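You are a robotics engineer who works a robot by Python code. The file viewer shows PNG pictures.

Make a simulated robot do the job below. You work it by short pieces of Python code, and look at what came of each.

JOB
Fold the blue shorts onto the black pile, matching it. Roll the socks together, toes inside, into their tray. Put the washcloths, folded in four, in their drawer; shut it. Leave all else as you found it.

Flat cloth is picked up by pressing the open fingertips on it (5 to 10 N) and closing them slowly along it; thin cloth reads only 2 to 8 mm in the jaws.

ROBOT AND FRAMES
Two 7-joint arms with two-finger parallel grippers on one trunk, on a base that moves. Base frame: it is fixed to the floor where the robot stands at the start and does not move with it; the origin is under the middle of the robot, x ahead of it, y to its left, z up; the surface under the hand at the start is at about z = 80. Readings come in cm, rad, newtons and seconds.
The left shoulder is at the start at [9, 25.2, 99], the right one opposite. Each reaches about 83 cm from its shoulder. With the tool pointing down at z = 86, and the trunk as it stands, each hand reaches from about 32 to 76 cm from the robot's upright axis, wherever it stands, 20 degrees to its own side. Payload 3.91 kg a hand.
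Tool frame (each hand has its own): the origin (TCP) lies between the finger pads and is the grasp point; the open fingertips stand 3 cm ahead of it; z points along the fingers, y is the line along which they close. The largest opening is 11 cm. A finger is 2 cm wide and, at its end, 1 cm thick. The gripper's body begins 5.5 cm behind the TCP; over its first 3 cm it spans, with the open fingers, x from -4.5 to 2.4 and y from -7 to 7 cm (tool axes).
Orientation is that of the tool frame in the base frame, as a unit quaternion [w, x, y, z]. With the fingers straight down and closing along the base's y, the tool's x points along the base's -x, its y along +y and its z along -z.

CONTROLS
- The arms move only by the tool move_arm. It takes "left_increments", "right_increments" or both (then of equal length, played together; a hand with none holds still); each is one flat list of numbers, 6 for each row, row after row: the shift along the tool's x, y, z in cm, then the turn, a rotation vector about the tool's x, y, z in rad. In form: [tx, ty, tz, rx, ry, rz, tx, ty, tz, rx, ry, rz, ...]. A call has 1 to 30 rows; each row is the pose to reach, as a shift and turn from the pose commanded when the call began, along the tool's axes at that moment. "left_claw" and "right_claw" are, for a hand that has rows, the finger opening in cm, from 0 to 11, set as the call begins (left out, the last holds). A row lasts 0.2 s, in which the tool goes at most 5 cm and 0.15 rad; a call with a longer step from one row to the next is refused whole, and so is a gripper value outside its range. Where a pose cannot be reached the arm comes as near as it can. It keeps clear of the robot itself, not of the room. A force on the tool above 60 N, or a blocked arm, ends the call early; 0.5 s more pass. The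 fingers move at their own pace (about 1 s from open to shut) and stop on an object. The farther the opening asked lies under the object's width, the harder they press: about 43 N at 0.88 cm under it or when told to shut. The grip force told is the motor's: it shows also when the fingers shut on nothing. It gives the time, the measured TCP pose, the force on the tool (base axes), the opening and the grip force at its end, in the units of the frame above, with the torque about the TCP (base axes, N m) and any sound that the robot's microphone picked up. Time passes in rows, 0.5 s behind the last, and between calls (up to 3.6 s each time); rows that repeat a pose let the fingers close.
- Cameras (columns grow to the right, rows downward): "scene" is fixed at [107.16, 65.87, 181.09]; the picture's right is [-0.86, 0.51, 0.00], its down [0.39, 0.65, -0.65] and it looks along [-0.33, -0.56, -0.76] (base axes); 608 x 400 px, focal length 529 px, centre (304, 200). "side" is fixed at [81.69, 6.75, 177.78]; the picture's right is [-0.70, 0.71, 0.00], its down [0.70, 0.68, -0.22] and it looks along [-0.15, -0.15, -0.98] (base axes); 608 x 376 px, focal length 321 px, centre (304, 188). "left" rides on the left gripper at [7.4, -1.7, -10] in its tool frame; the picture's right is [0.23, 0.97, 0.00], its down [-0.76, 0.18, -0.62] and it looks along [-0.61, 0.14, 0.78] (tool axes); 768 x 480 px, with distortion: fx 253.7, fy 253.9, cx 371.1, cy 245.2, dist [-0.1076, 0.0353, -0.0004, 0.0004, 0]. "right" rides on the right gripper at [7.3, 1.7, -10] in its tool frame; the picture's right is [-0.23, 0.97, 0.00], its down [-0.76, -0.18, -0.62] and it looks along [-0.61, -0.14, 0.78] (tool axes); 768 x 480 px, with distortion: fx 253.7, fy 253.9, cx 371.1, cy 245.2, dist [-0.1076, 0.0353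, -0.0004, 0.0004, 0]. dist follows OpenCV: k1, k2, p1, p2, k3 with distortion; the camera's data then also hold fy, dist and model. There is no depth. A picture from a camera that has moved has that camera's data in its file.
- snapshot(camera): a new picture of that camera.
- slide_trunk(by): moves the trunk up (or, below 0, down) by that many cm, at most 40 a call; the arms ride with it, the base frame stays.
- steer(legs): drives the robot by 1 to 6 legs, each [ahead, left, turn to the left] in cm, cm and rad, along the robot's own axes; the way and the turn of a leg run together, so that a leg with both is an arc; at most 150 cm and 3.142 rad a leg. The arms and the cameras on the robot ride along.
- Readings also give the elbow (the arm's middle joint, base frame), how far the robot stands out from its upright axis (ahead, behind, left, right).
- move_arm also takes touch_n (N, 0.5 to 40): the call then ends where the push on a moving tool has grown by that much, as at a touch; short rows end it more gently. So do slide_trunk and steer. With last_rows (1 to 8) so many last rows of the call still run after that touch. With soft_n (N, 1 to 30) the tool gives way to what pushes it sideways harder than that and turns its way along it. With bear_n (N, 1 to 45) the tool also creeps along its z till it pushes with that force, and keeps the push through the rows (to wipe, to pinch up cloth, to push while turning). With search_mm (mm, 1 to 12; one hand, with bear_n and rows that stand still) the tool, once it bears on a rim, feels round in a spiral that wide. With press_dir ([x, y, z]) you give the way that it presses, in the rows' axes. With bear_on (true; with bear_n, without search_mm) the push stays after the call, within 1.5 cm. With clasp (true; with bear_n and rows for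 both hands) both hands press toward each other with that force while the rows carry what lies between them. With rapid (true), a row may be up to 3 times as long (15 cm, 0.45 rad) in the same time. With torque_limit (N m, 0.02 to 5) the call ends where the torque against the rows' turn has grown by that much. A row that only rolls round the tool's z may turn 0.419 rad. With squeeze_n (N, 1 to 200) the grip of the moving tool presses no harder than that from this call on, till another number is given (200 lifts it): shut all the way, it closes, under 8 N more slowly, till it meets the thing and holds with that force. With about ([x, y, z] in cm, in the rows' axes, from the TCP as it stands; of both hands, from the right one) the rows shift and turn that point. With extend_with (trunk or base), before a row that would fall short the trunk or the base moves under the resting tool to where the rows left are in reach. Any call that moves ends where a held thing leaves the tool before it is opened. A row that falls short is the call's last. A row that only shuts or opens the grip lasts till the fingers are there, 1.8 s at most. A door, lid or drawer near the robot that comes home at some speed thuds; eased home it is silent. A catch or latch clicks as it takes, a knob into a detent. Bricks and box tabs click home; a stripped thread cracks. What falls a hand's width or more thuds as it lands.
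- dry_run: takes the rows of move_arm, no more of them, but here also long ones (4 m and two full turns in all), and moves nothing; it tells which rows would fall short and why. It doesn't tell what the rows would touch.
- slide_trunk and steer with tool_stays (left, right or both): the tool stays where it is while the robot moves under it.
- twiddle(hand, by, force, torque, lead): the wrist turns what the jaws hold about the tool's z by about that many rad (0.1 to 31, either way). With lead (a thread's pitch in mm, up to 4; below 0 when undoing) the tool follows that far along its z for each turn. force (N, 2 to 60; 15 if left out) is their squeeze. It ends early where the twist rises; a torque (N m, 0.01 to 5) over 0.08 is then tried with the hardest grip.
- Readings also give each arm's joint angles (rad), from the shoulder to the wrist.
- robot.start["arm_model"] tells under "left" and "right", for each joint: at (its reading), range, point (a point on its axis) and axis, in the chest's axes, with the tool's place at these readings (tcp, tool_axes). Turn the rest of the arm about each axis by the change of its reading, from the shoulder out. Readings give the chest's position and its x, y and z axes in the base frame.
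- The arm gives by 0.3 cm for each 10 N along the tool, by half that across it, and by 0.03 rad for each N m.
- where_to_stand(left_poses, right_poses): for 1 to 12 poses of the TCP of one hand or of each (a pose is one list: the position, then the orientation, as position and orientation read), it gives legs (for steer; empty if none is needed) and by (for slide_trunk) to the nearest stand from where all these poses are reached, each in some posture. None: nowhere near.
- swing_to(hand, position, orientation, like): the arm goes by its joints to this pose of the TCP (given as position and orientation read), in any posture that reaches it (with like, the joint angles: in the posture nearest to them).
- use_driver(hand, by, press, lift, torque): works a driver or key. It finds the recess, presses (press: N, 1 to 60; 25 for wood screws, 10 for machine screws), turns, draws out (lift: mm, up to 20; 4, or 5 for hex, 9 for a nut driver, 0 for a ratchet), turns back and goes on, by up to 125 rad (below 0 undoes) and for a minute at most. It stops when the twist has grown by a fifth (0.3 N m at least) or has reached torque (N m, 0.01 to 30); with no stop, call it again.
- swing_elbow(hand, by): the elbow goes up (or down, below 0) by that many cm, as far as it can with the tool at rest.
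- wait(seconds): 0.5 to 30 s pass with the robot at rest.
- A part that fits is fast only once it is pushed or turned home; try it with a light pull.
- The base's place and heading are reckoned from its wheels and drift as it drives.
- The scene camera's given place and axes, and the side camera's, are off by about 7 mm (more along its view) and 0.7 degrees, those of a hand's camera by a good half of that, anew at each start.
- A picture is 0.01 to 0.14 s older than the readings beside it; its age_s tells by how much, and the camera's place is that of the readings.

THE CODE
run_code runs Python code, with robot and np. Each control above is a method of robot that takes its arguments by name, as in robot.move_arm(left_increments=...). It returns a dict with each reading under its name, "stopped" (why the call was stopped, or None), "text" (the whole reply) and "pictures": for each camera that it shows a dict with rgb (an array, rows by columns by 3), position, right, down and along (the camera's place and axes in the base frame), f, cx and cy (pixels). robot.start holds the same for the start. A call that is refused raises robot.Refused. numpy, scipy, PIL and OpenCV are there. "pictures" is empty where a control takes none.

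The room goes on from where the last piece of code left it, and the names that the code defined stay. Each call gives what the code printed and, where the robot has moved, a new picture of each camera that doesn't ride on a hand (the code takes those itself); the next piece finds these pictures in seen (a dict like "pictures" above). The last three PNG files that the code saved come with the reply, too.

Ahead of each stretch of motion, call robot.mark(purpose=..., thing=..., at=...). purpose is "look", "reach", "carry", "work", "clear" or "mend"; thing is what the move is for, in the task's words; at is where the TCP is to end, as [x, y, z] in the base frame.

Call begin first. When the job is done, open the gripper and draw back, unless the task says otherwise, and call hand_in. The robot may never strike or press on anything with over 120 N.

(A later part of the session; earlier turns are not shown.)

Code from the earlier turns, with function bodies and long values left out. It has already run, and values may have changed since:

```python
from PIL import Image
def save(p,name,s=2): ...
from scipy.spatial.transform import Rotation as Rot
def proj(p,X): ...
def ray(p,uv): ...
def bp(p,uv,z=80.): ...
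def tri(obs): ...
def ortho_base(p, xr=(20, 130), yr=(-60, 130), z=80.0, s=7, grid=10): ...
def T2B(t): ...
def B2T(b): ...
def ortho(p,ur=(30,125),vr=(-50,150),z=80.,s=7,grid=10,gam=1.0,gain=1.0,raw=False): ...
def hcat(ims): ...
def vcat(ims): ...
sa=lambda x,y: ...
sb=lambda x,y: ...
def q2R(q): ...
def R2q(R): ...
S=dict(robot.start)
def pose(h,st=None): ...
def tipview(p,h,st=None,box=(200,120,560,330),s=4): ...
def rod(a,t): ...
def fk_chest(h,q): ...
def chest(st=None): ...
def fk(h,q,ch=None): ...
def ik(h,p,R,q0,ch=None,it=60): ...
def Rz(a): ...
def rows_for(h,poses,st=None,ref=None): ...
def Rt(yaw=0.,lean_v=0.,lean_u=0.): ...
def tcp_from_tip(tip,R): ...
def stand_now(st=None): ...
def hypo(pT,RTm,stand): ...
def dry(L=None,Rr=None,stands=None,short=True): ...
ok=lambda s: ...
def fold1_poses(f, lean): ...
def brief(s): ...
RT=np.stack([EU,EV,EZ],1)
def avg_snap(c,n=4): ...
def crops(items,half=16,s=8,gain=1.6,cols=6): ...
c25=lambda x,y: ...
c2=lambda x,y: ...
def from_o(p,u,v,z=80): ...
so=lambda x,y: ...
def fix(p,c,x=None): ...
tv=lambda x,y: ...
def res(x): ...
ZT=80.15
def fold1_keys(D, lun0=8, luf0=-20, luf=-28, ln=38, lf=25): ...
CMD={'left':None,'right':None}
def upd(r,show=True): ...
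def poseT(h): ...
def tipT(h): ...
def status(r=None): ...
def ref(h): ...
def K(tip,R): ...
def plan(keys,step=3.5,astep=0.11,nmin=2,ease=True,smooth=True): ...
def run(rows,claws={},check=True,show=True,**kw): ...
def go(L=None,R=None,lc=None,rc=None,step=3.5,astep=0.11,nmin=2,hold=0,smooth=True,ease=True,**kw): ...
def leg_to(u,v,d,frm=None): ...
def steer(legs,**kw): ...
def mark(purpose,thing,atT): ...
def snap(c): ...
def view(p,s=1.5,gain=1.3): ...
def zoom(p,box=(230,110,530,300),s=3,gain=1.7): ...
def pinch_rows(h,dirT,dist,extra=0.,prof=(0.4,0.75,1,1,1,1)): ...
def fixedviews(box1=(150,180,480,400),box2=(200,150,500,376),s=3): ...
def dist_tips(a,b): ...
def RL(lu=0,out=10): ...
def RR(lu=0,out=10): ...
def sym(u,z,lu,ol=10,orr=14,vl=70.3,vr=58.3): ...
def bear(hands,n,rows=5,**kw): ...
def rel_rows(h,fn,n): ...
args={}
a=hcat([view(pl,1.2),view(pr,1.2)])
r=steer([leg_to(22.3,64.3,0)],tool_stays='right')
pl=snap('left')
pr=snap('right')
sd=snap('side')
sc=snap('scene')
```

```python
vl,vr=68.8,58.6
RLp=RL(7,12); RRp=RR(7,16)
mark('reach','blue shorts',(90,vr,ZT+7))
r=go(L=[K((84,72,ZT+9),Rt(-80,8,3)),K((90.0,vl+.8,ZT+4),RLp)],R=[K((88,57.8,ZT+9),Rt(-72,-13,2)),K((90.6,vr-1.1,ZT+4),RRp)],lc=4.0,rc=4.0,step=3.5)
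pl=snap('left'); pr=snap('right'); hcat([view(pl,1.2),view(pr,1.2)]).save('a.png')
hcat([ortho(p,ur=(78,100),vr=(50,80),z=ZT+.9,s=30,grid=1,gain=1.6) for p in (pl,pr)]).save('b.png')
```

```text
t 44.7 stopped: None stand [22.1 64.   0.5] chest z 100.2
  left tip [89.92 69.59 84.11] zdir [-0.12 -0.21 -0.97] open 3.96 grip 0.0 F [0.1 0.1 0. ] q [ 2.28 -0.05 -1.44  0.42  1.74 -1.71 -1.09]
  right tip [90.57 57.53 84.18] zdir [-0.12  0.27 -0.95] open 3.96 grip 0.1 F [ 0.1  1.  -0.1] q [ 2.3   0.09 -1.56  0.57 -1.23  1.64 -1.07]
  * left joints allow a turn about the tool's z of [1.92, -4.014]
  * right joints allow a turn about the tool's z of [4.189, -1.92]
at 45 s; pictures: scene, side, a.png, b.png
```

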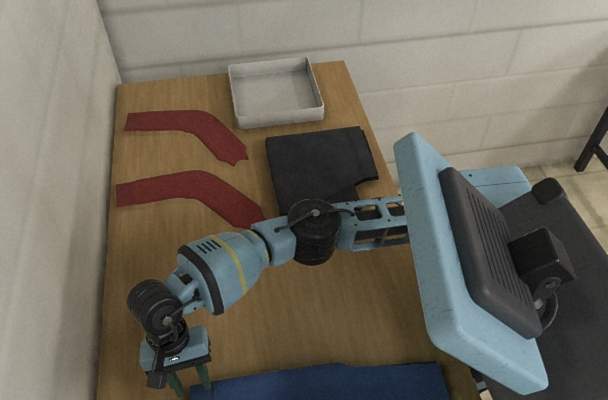

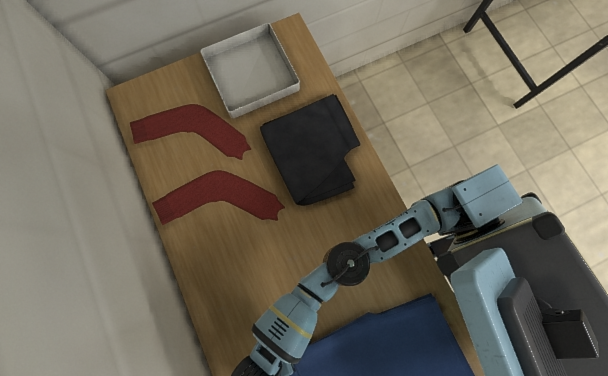

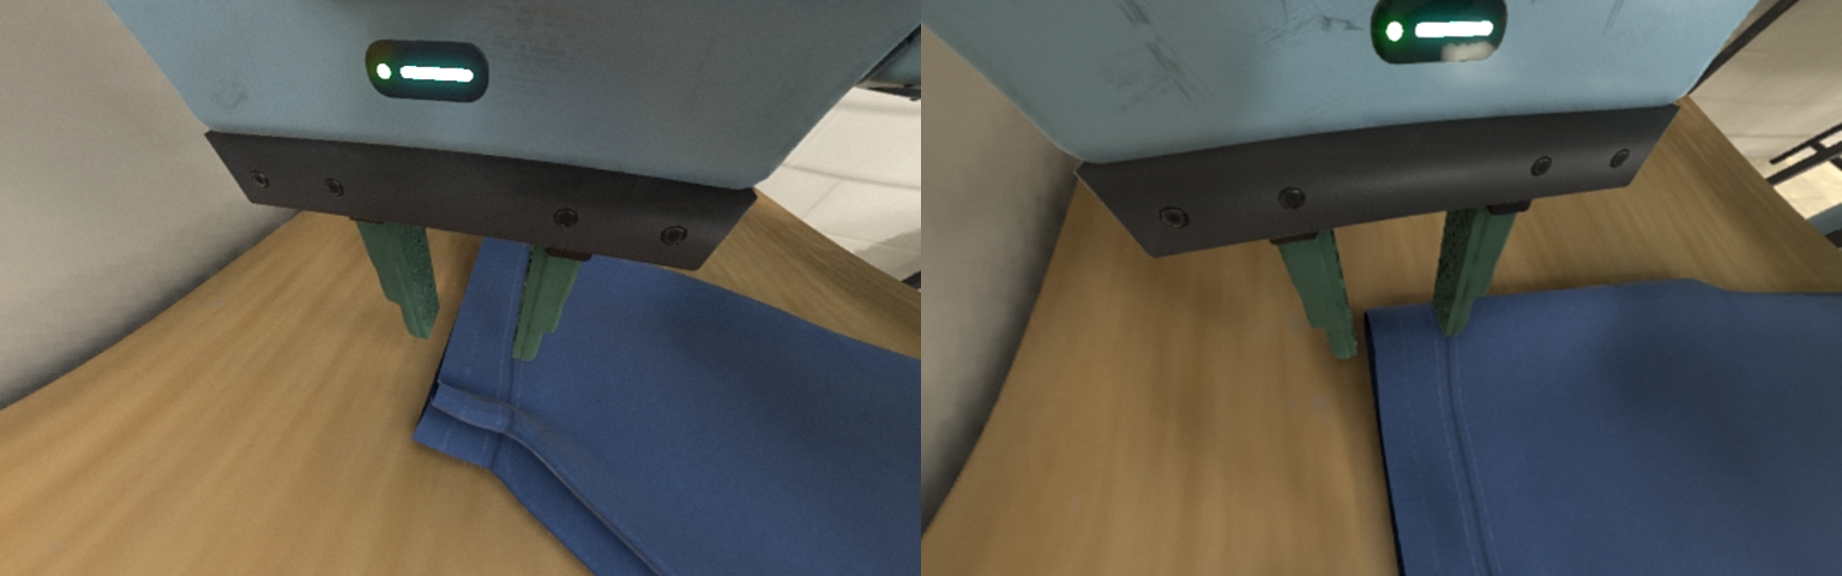

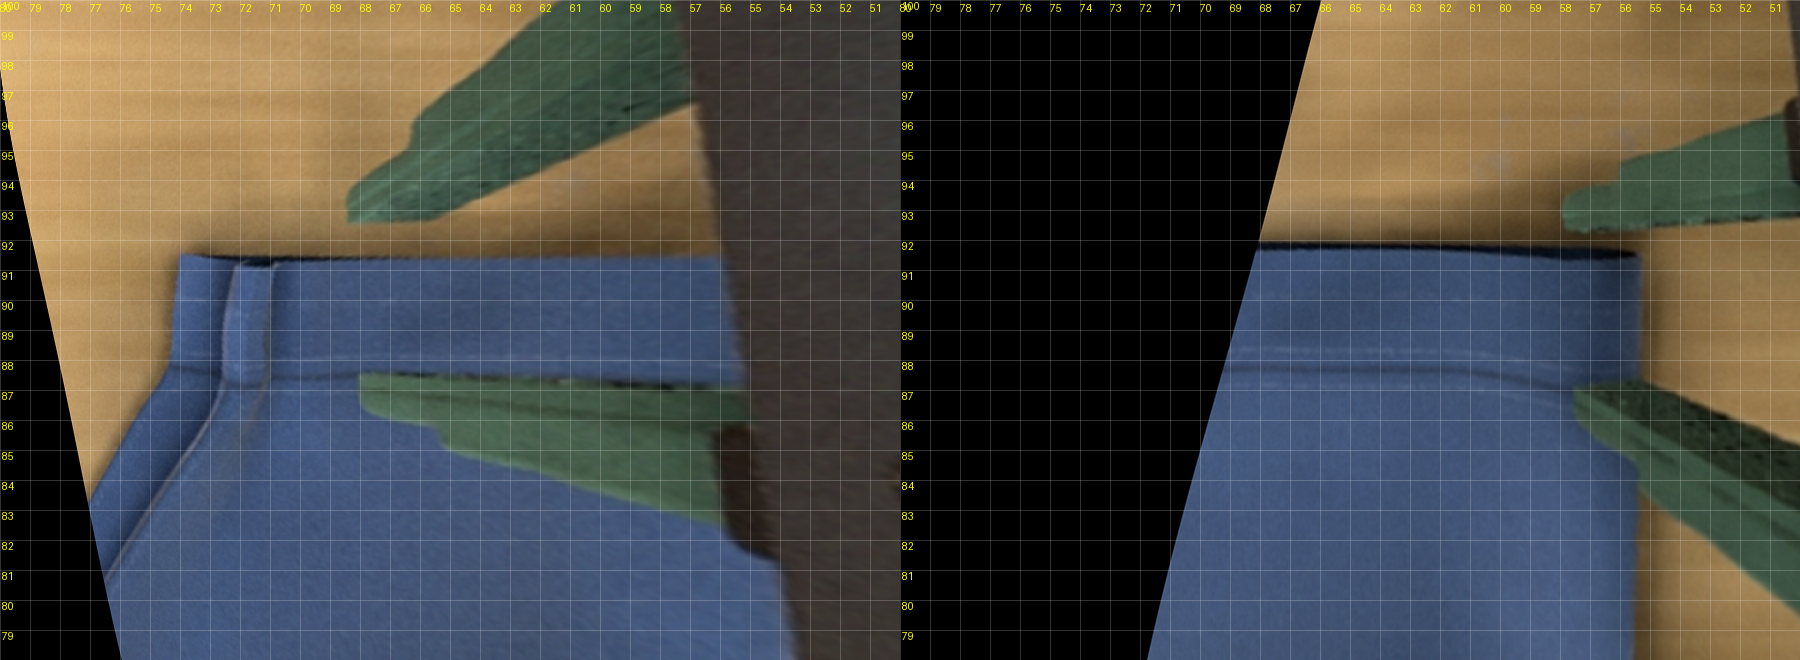

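```python
mark('reach','blue shorts',(90.05,58.7,ZT+3.7))
r=go(L=[K((89.9,68.6,ZT+1.05),RLp)],R=[K((90.15,58.6,ZT+1.3),RRp)],step=1.5,nmin=3,show=False)
r=bear(['left','right'],8,7)
def ftrep(h):
    F=B2T(S[h+'_ft_force']); M=B2T(S[h+'_wrist_torque']); p,R=poseT(h)
    f=R.T@F; m=R.T@M
    print(h,'tool F',f.round(1),'tool M',m.round(3),'y of contact (cm)',round((m[0]*100+3*f[1])/f[2],2) if abs(f[2])>1 else None)
ftrep('left'); ftrep('right')
pl=snap('left'); pr=snap('right'); hcat([zoom(pl),zoom(pr)]).save('a.png')
```

```text
t 47.6 stopped: None stand [22.1 64.   0.5] chest z 100.2
  left tip [89.69 68.42 80.4 ] zdir [-0.12 -0.2  -0.97] open 3.94 grip 0.0 F [1.8 1.3 7.4] q [ 2.22 -0.05 -1.44  0.47  1.7  -1.65 -1.07]
  right tip [90.02 58.83 80.77] zdir [-0.12  0.27 -0.95] open 3.96 grip 0.1 F [ 0.2 -1.2  7.3] q [ 2.25  0.1  -1.57  0.64 -1.25  1.56 -1.03]
  * left_mean force [1.12, 0.45, 4.06]
  * right_mean force [0.33, -0.61, 4.41]
  * left joints allow a turn about the tool's z of [1.92, -4.014]
  * right joints allow a turn about the tool's z of [4.014, -1.92]
left tool F [-0.3  0.8 -7.7] tool M [0.001 0.055 0.004] y of contact (cm) -0.34
right tool F [ 0.9 -0.6 -7.3] tool M [ 0.079 -0.186  0.003] y of contact (cm) -0.82
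at 48 s; pictures: scene, side, a.png
```

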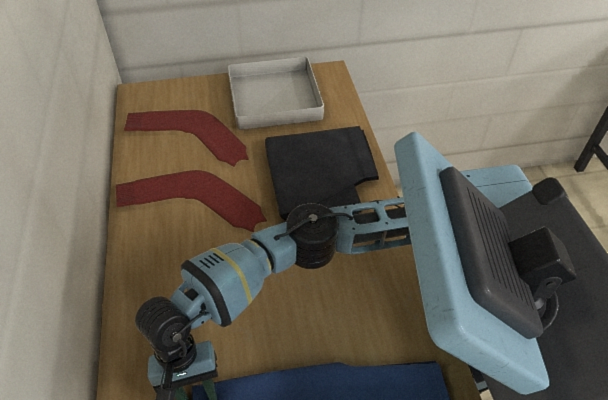

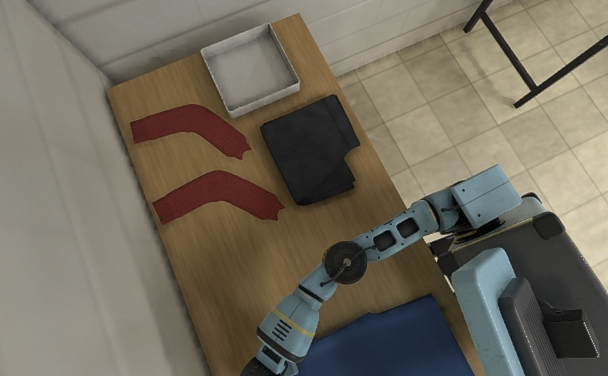

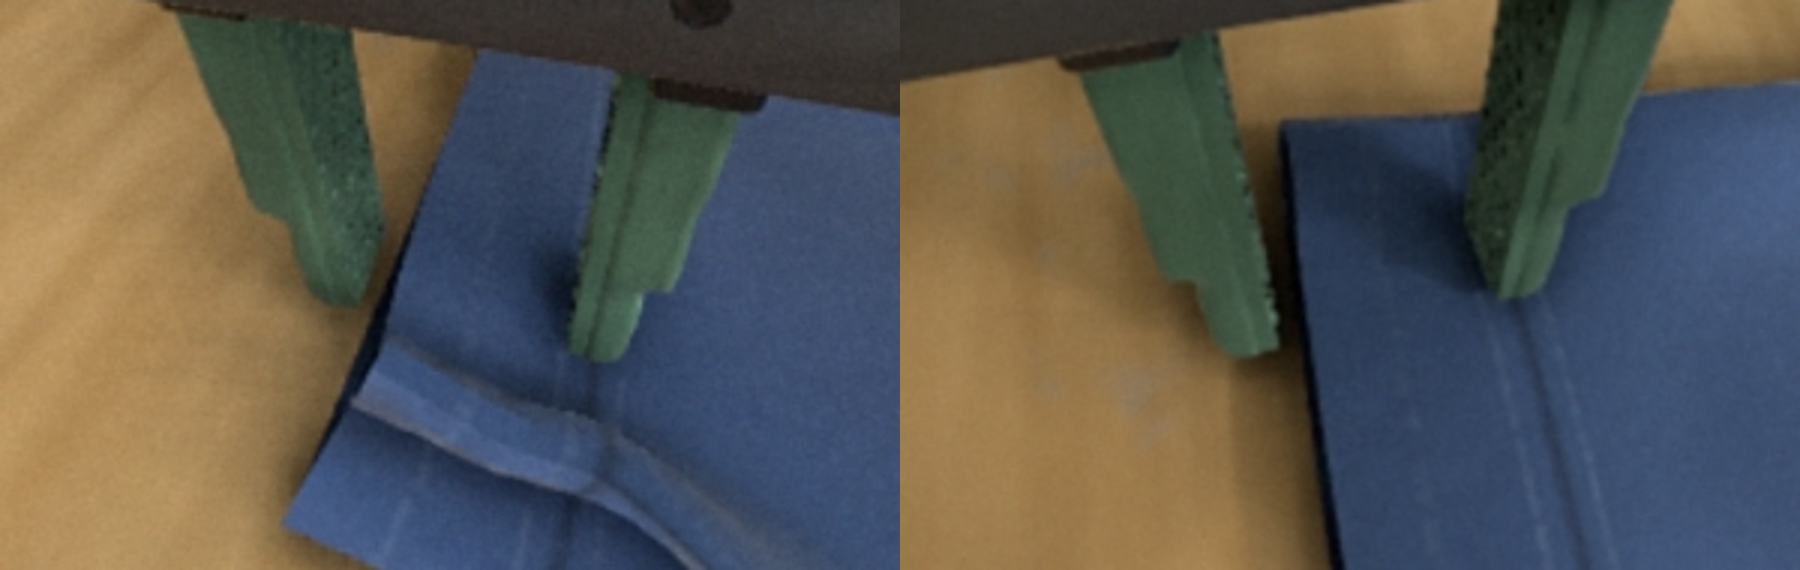

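```python
mark('work','blue shorts',tipT('right')+[-1.3,0,3])
pf=(0.3,0.6,0.85,1,1,1,1)
r=robot.move_arm(left_increments=pinch_rows('left',(-1,0,0),1.3,0,pf),right_increments=pinch_rows('right',(-1,0,0),1.3,0,pf),left_claw=0,right_claw=0,bear_n=8,squeeze_n=14); upd(r)
pl=snap('left'); pr=snap('right')
hcat([zoom(pl),zoom(pr)]).save('a.png')
```

```text
t 49.5 stopped: None stand [22.1 64.   0.5] chest z 100.2
  left tip [88.32 68.35 80.53] zdir [-0.12 -0.21 -0.97] open 1.77 grip 4.5 F [-0.2  0.2  8.3] q [ 2.2   0.04 -1.43  0.67  1.7  -1.64 -0.95]
  right tip [88.57 58.95 80.82] zdir [-0.12  0.28 -0.95] open 1.58 grip 3.5 F [-0.4  0.4  8.3] q [ 2.25  0.16 -1.56  0.79 -1.25  1.54 -0.95]
  * left_mean force [0.58, 0.21, 7.87]
  * right_mean force [0.05, 0.24, 8.51]
  * left joints allow a turn about the tool's z of [1.92, -4.014]
  * right joints allow a turn about the tool's z of [4.014, -2.094]
at 50 s; pictures: scene, side, a.png
```

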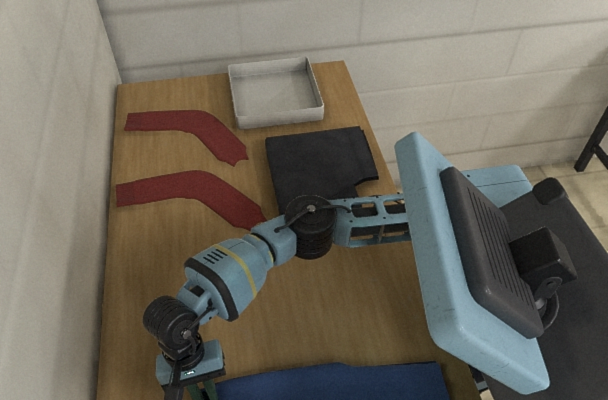

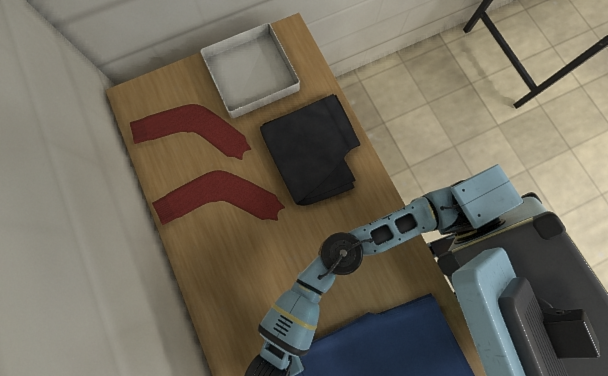

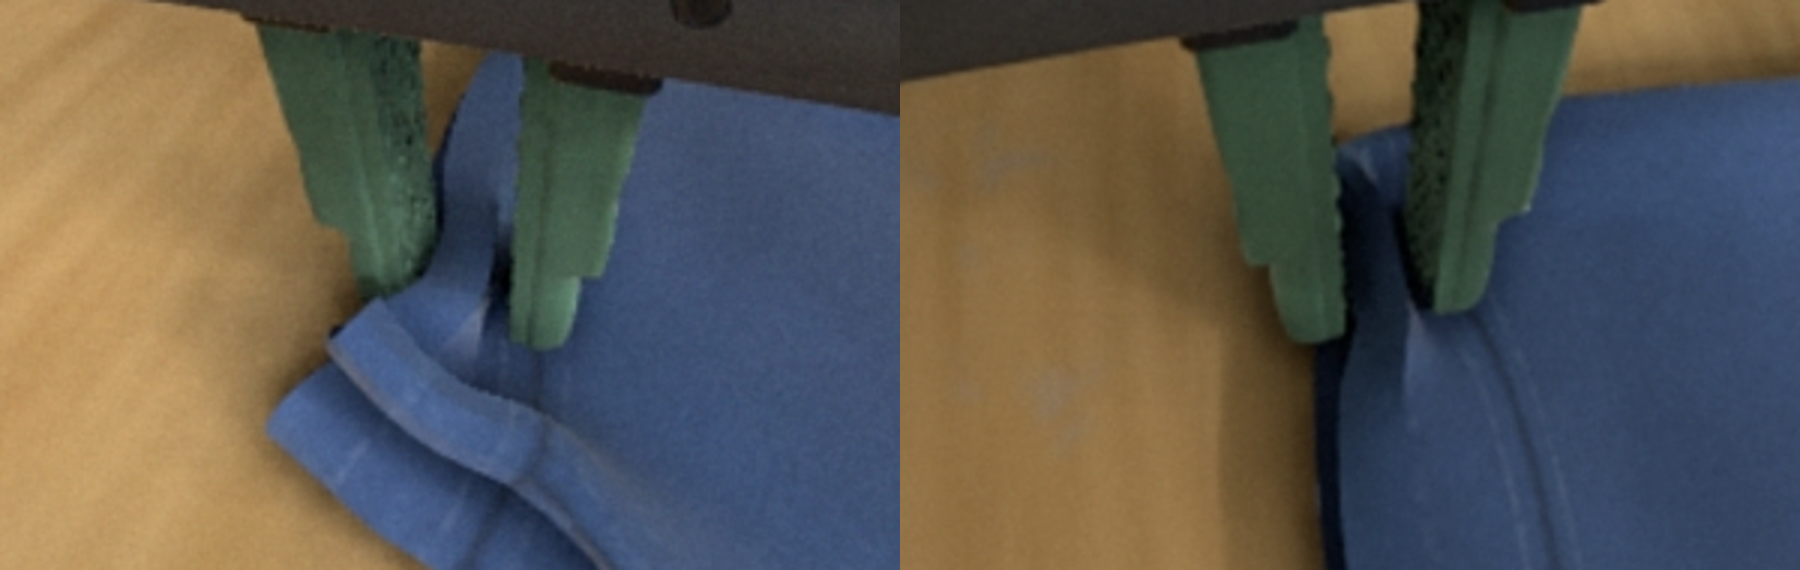

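```python
r=bear(['left','right'],6,3)
pl=snap('left'); pr=snap('right'); hcat([zoom(pl),zoom(pr)]).save('a.png')
```

```text
t 51.4 stopped: None stand [22.1 64.   0.5] chest z 100.2
  left tip [88.37 68.37 80.63] zdir [-0.12 -0.21 -0.97] open 1.09 grip 15.4 F [ 0.4 -1.6  6.7] q [ 2.2   0.04 -1.42  0.67  1.7  -1.64 -0.95]
  right tip [88.65 59.04 81.05] zdir [-0.12  0.28 -0.95] open 0.41 grip 14.6 F [-0.5  3.2  8. ] q [ 2.25  0.17 -1.56  0.79 -1.25  1.54 -0.94]
  * left_mean force [-0.02, -1.27, 7.18]
  * right_mean force [0.61, 2.6, 8.61]
  * left joints allow a turn about the tool's z of [1.92, -4.014]
  * right joints allow a turn about the tool's z of [4.014, -2.094]
at 51 s; pictures: scene, side, a.png
```

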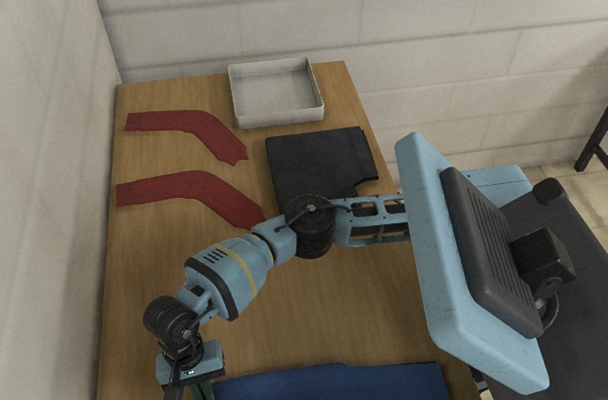

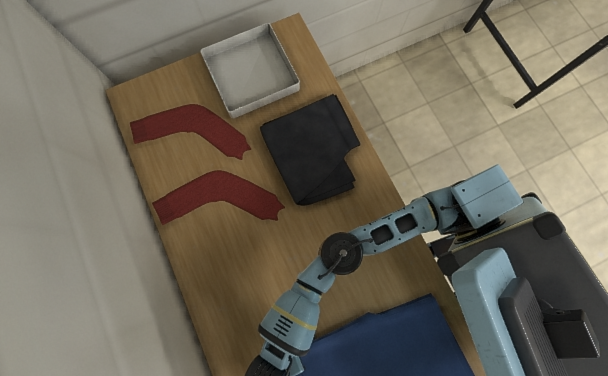

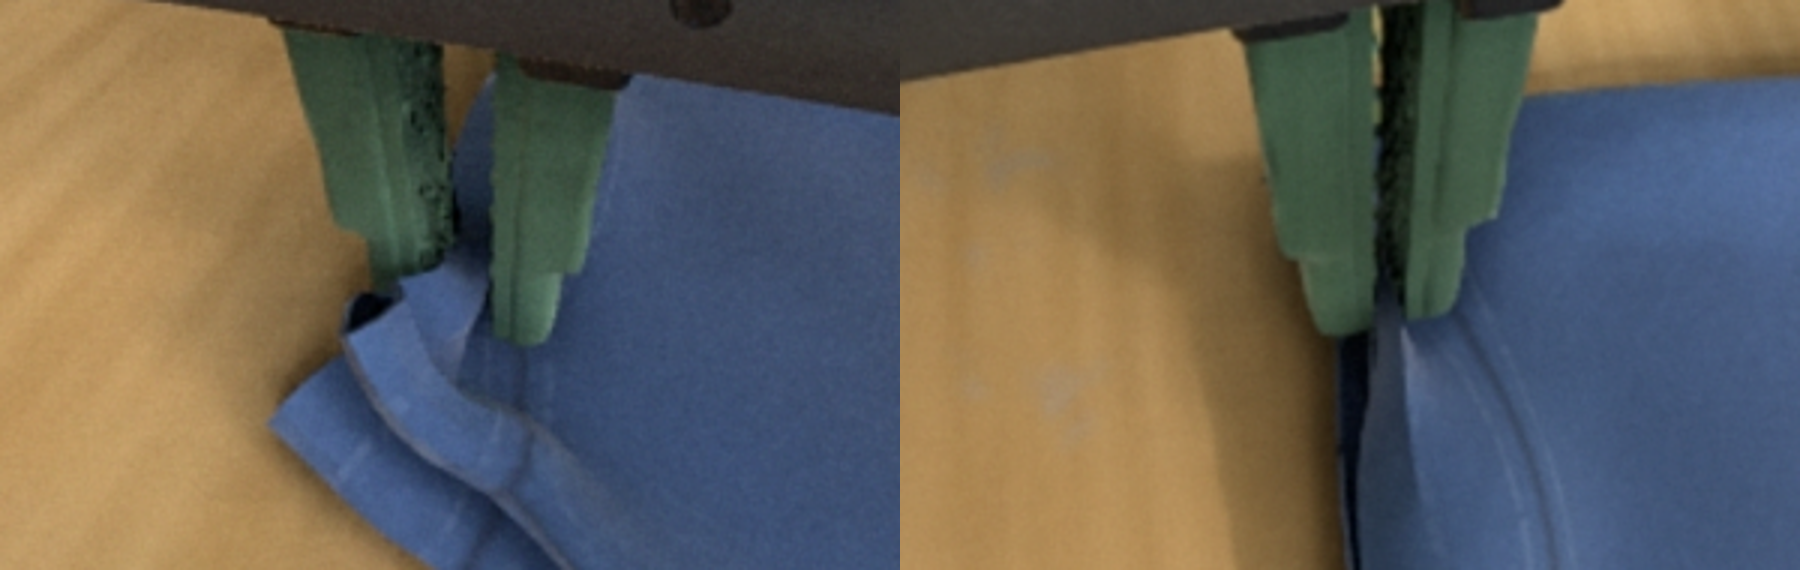

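```python
vl,vr=68.4,58.95
mark('work','blue shorts',(79,vr,ZT+17))
a=sym(86.6,ZT+5.5,2,12,16,vl,vr); b=sym(79.5,ZT+14.5,-15,12,16,vl,vr)
r=go(L=[a[0],b[0]],R=[a[1],b[1]],step=2.5)
pl=snap('left'); pr=snap('right'); hcat([view(pl,1.2),view(pr,1.2)]).save('a.png')
fixedviews((150,250,480,400),(240,230,520,376)).save('b.png')
```

```text
t 53.9 stopped: None stand [22.1 64.   0.5] chest z 100.49
  left tip [79.57 68.38 94.27] zdir [ 0.26 -0.2  -0.95] open 1.05 grip 14.6 F [ 0.4  0.1 -0.2] q [ 2.39  0.39 -1.35  1.61  1.58 -1.58 -0.31]
  right tip [79.64 58.86 94.14] zdir [ 0.25  0.26 -0.93] open 0.36 grip 13.0 F [ 0.5  0.8 -0.8] q [ 2.51  0.51 -1.52  1.68 -1.43  1.4  -0.32]
  * left joints allow a turn about the tool's z of [2.618, -3.316]
  * right joints allow a turn about the tool's z of [3.491, -2.618]
at 55 s; pictures: scene, side, a.png, b.png
```

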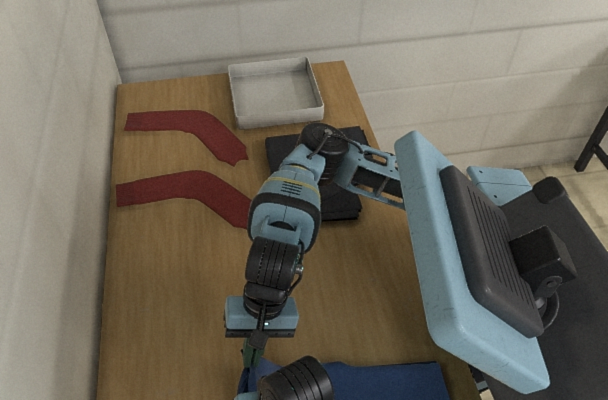

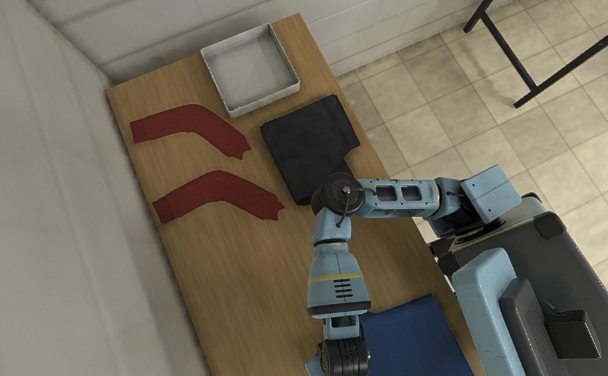

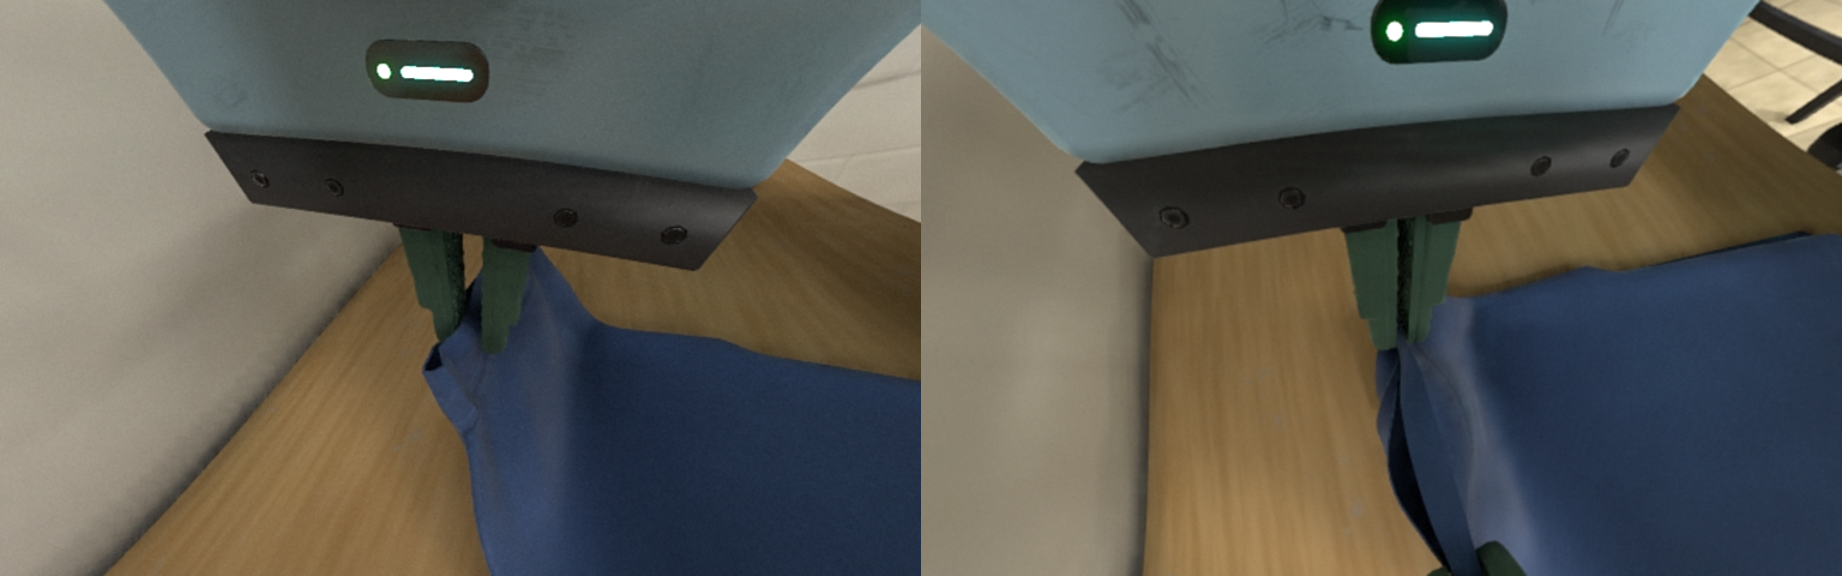

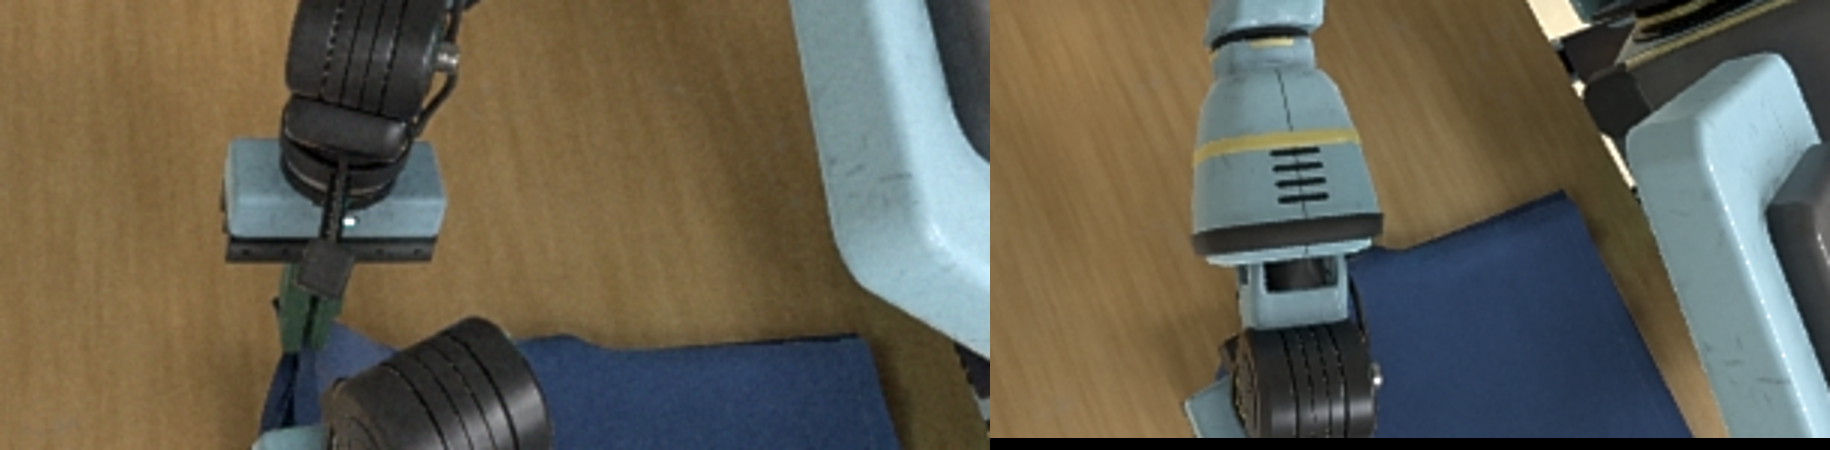

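```python
sc=avg_snap('scene'); sd=avg_snap('side')
def crop(p,box,s=6,gain=1.6):
    return Image.fromarray(np.clip(p['rgb'][box[1]:box[3],box[0]:box[2]]*gain,0,255).astype(np.uint8)).resize((int((box[2]-box[0])*s),int((box[3]-box[1])*s)),Image.BICUBIC)
hcat([crop(sc,(200,320,330,400),7),crop(sd,(270,310,390,376),7)]).save('a.png')
hcat([zoom(pl,(300,0,480,300),3.5,2.2),zoom(pr,(260,0,460,300),3.5,2.2)]).save('b.png')
```

```text
at 55 s; pictures: a.png, b.png
```

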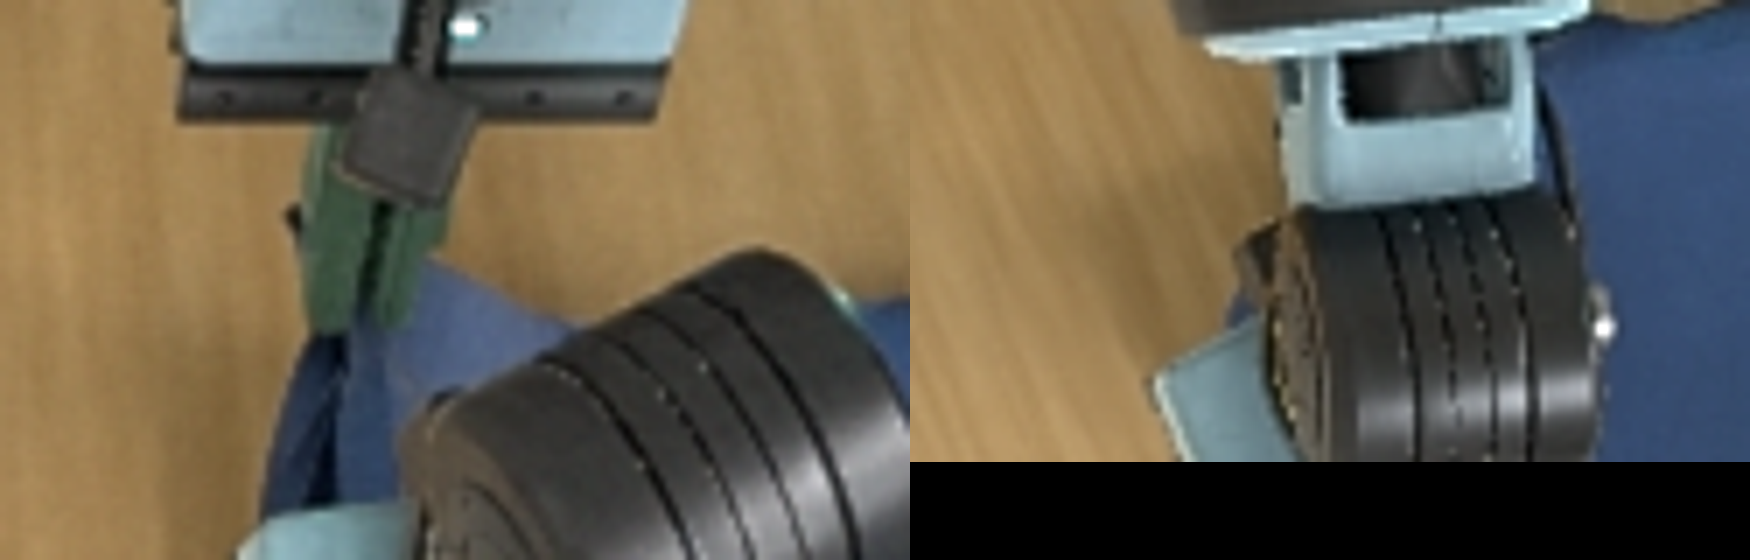

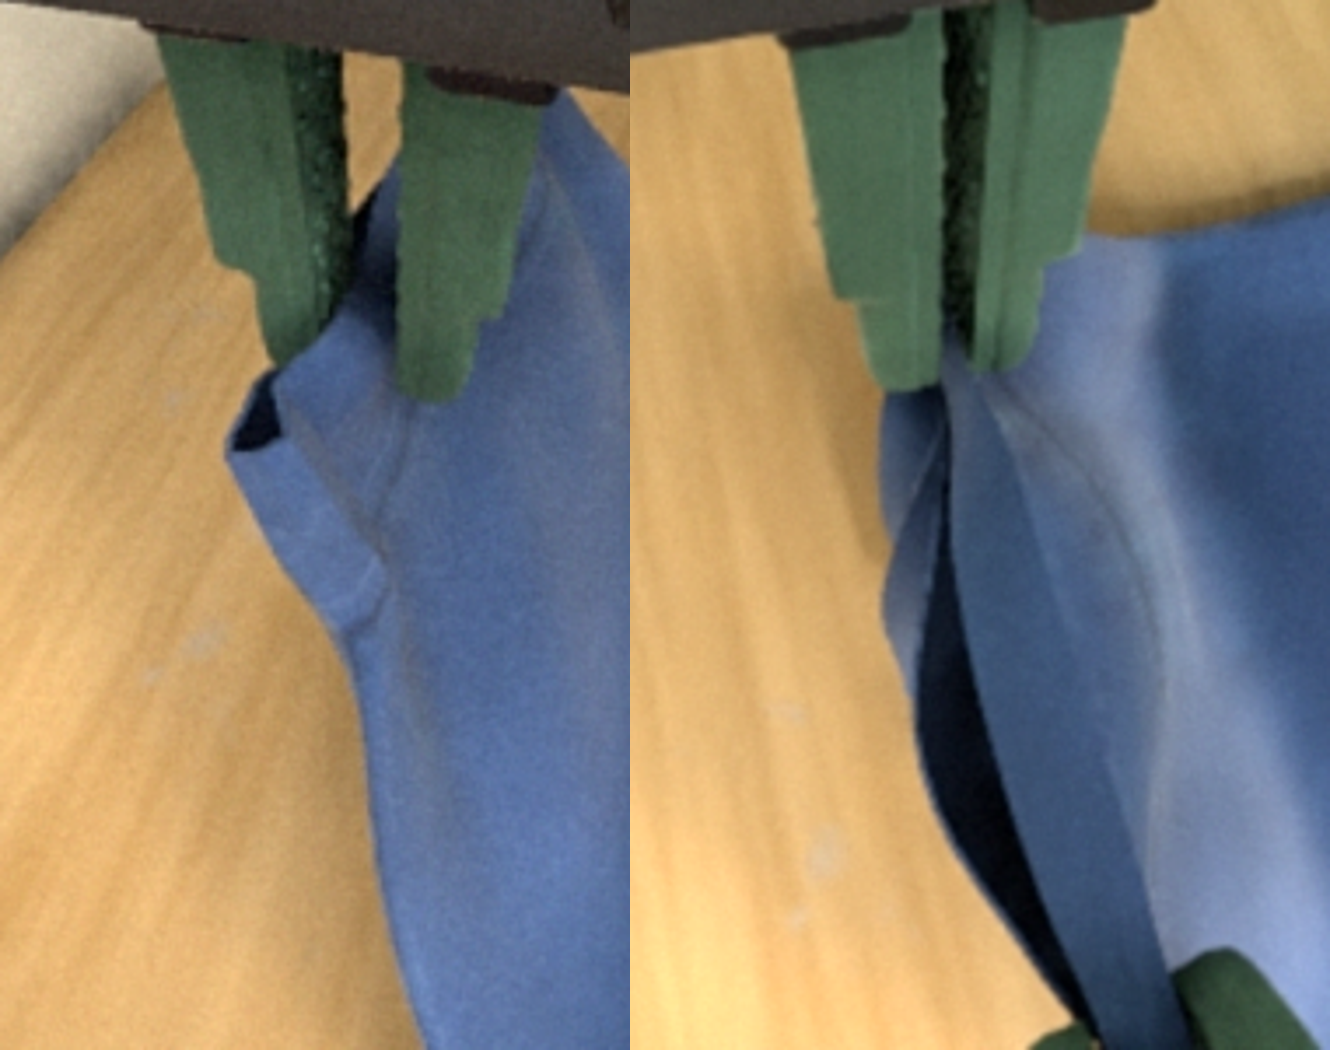

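```python
mark('mend','blue shorts',(88.6,vr,ZT+4))
a=sym(86.8,ZT+5.5,2,12,20,vl,vr); b=sym(88.5,ZT+1.5,5,12,24,vl,vr)
r=go(L=[a[0],b[0]],R=[a[1],b[1]],step=2.5,show=False)
pl=snap('left'); pr=snap('right'); hcat([view(pl,1.2),view(pr,1.2)]).save('a.png'); status(r)
```

```text
t 57.6 stopped: None stand [22.1 64.   0.5] chest z 100.49
  left tip [88.55 68.36 81.56] zdir [-0.08 -0.21 -0.97] open 1.04 grip 14.5 F [0.4 0.  0.3] q [ 2.19  0.07 -1.38  0.74  1.64 -1.63 -0.91]
  right tip [88.55 59.   81.79] zdir [-0.08  0.41 -0.91] open 0.36 grip 12.8 F [-0.2  0.5  0.6] q [ 2.2   0.28 -1.48  0.95 -1.25  1.44 -0.92]
  * left joints allow a turn about the tool's z of [2.094, -3.84]
  * right joints allow a turn about the tool's z of [4.014, -2.094]
at 58 s; pictures: scene, side, a.png
```

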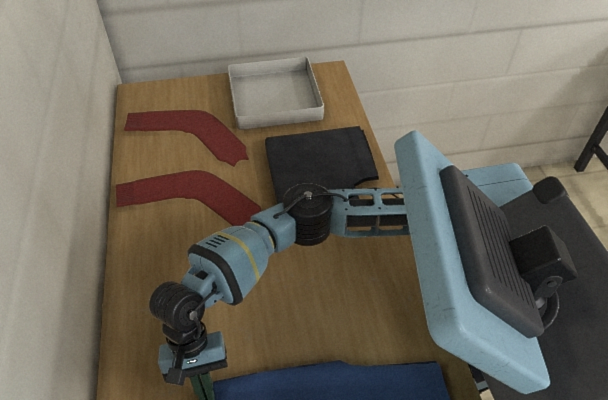

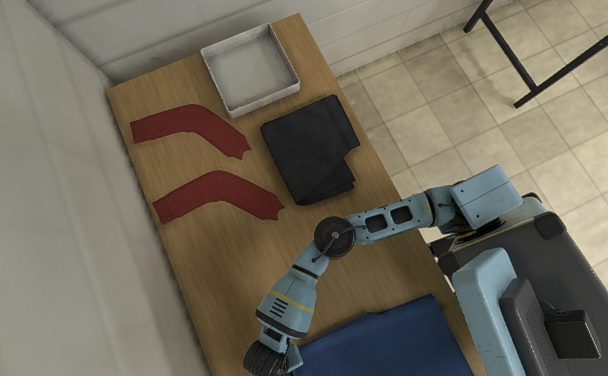

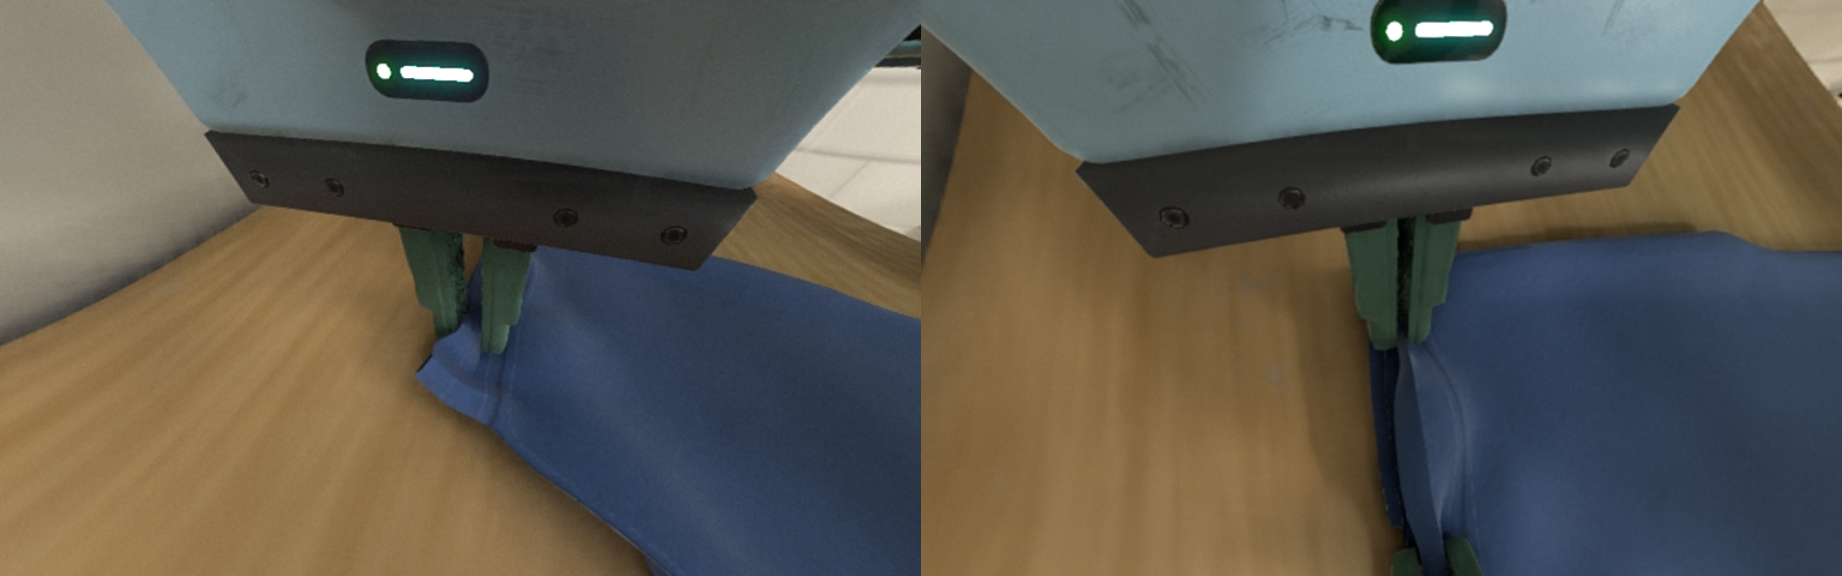

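```python
mark('work','blue shorts',(41,vr,ZT+5))
a=sym(86.0,ZT+7,0,12,20,vl,vr); b=sym(77.5,ZT+17,-18,12,16,vl,vr)
r=go(L=[a[0],b[0]],R=[a[1],b[1]],step=3,show=False)
pl=snap('left'); pr=snap('right'); hcat([view(pl,1.2),view(pr,1.2)]).save('a.png')
u0,v0,d0=stand_now()
r=steer([leg_to(u0-27,v0,d0)])
pl=snap('left'); pr=snap('right'); hcat([view(pl,1.2),view(pr,1.2)]).save('b.png')
fixedviews((150,250,560,400),(240,230,560,376),2.6).save('c.png')
```

```text
t 62.8 stopped: None stand [-3.9 64.2  0.8] chest z 100.29
  left tip [51.3  68.57 97.11] zdir [ 0.31 -0.2  -0.93] open 1.05 grip 14.3 F [ 0.   0.2 -0.7] q [ 2.45  0.41 -1.33  1.7   1.6  -1.6  -0.25]
  right tip [51.23 59.09 97.16] zdir [ 0.32  0.27 -0.91] open 0.32 grip 10.9 F [ 0.6  1.  -0.5] q [ 2.59  0.54 -1.51  1.77 -1.43  1.4  -0.23]
at 63 s; pictures: scene, side, a.png, b.png, c.png
```

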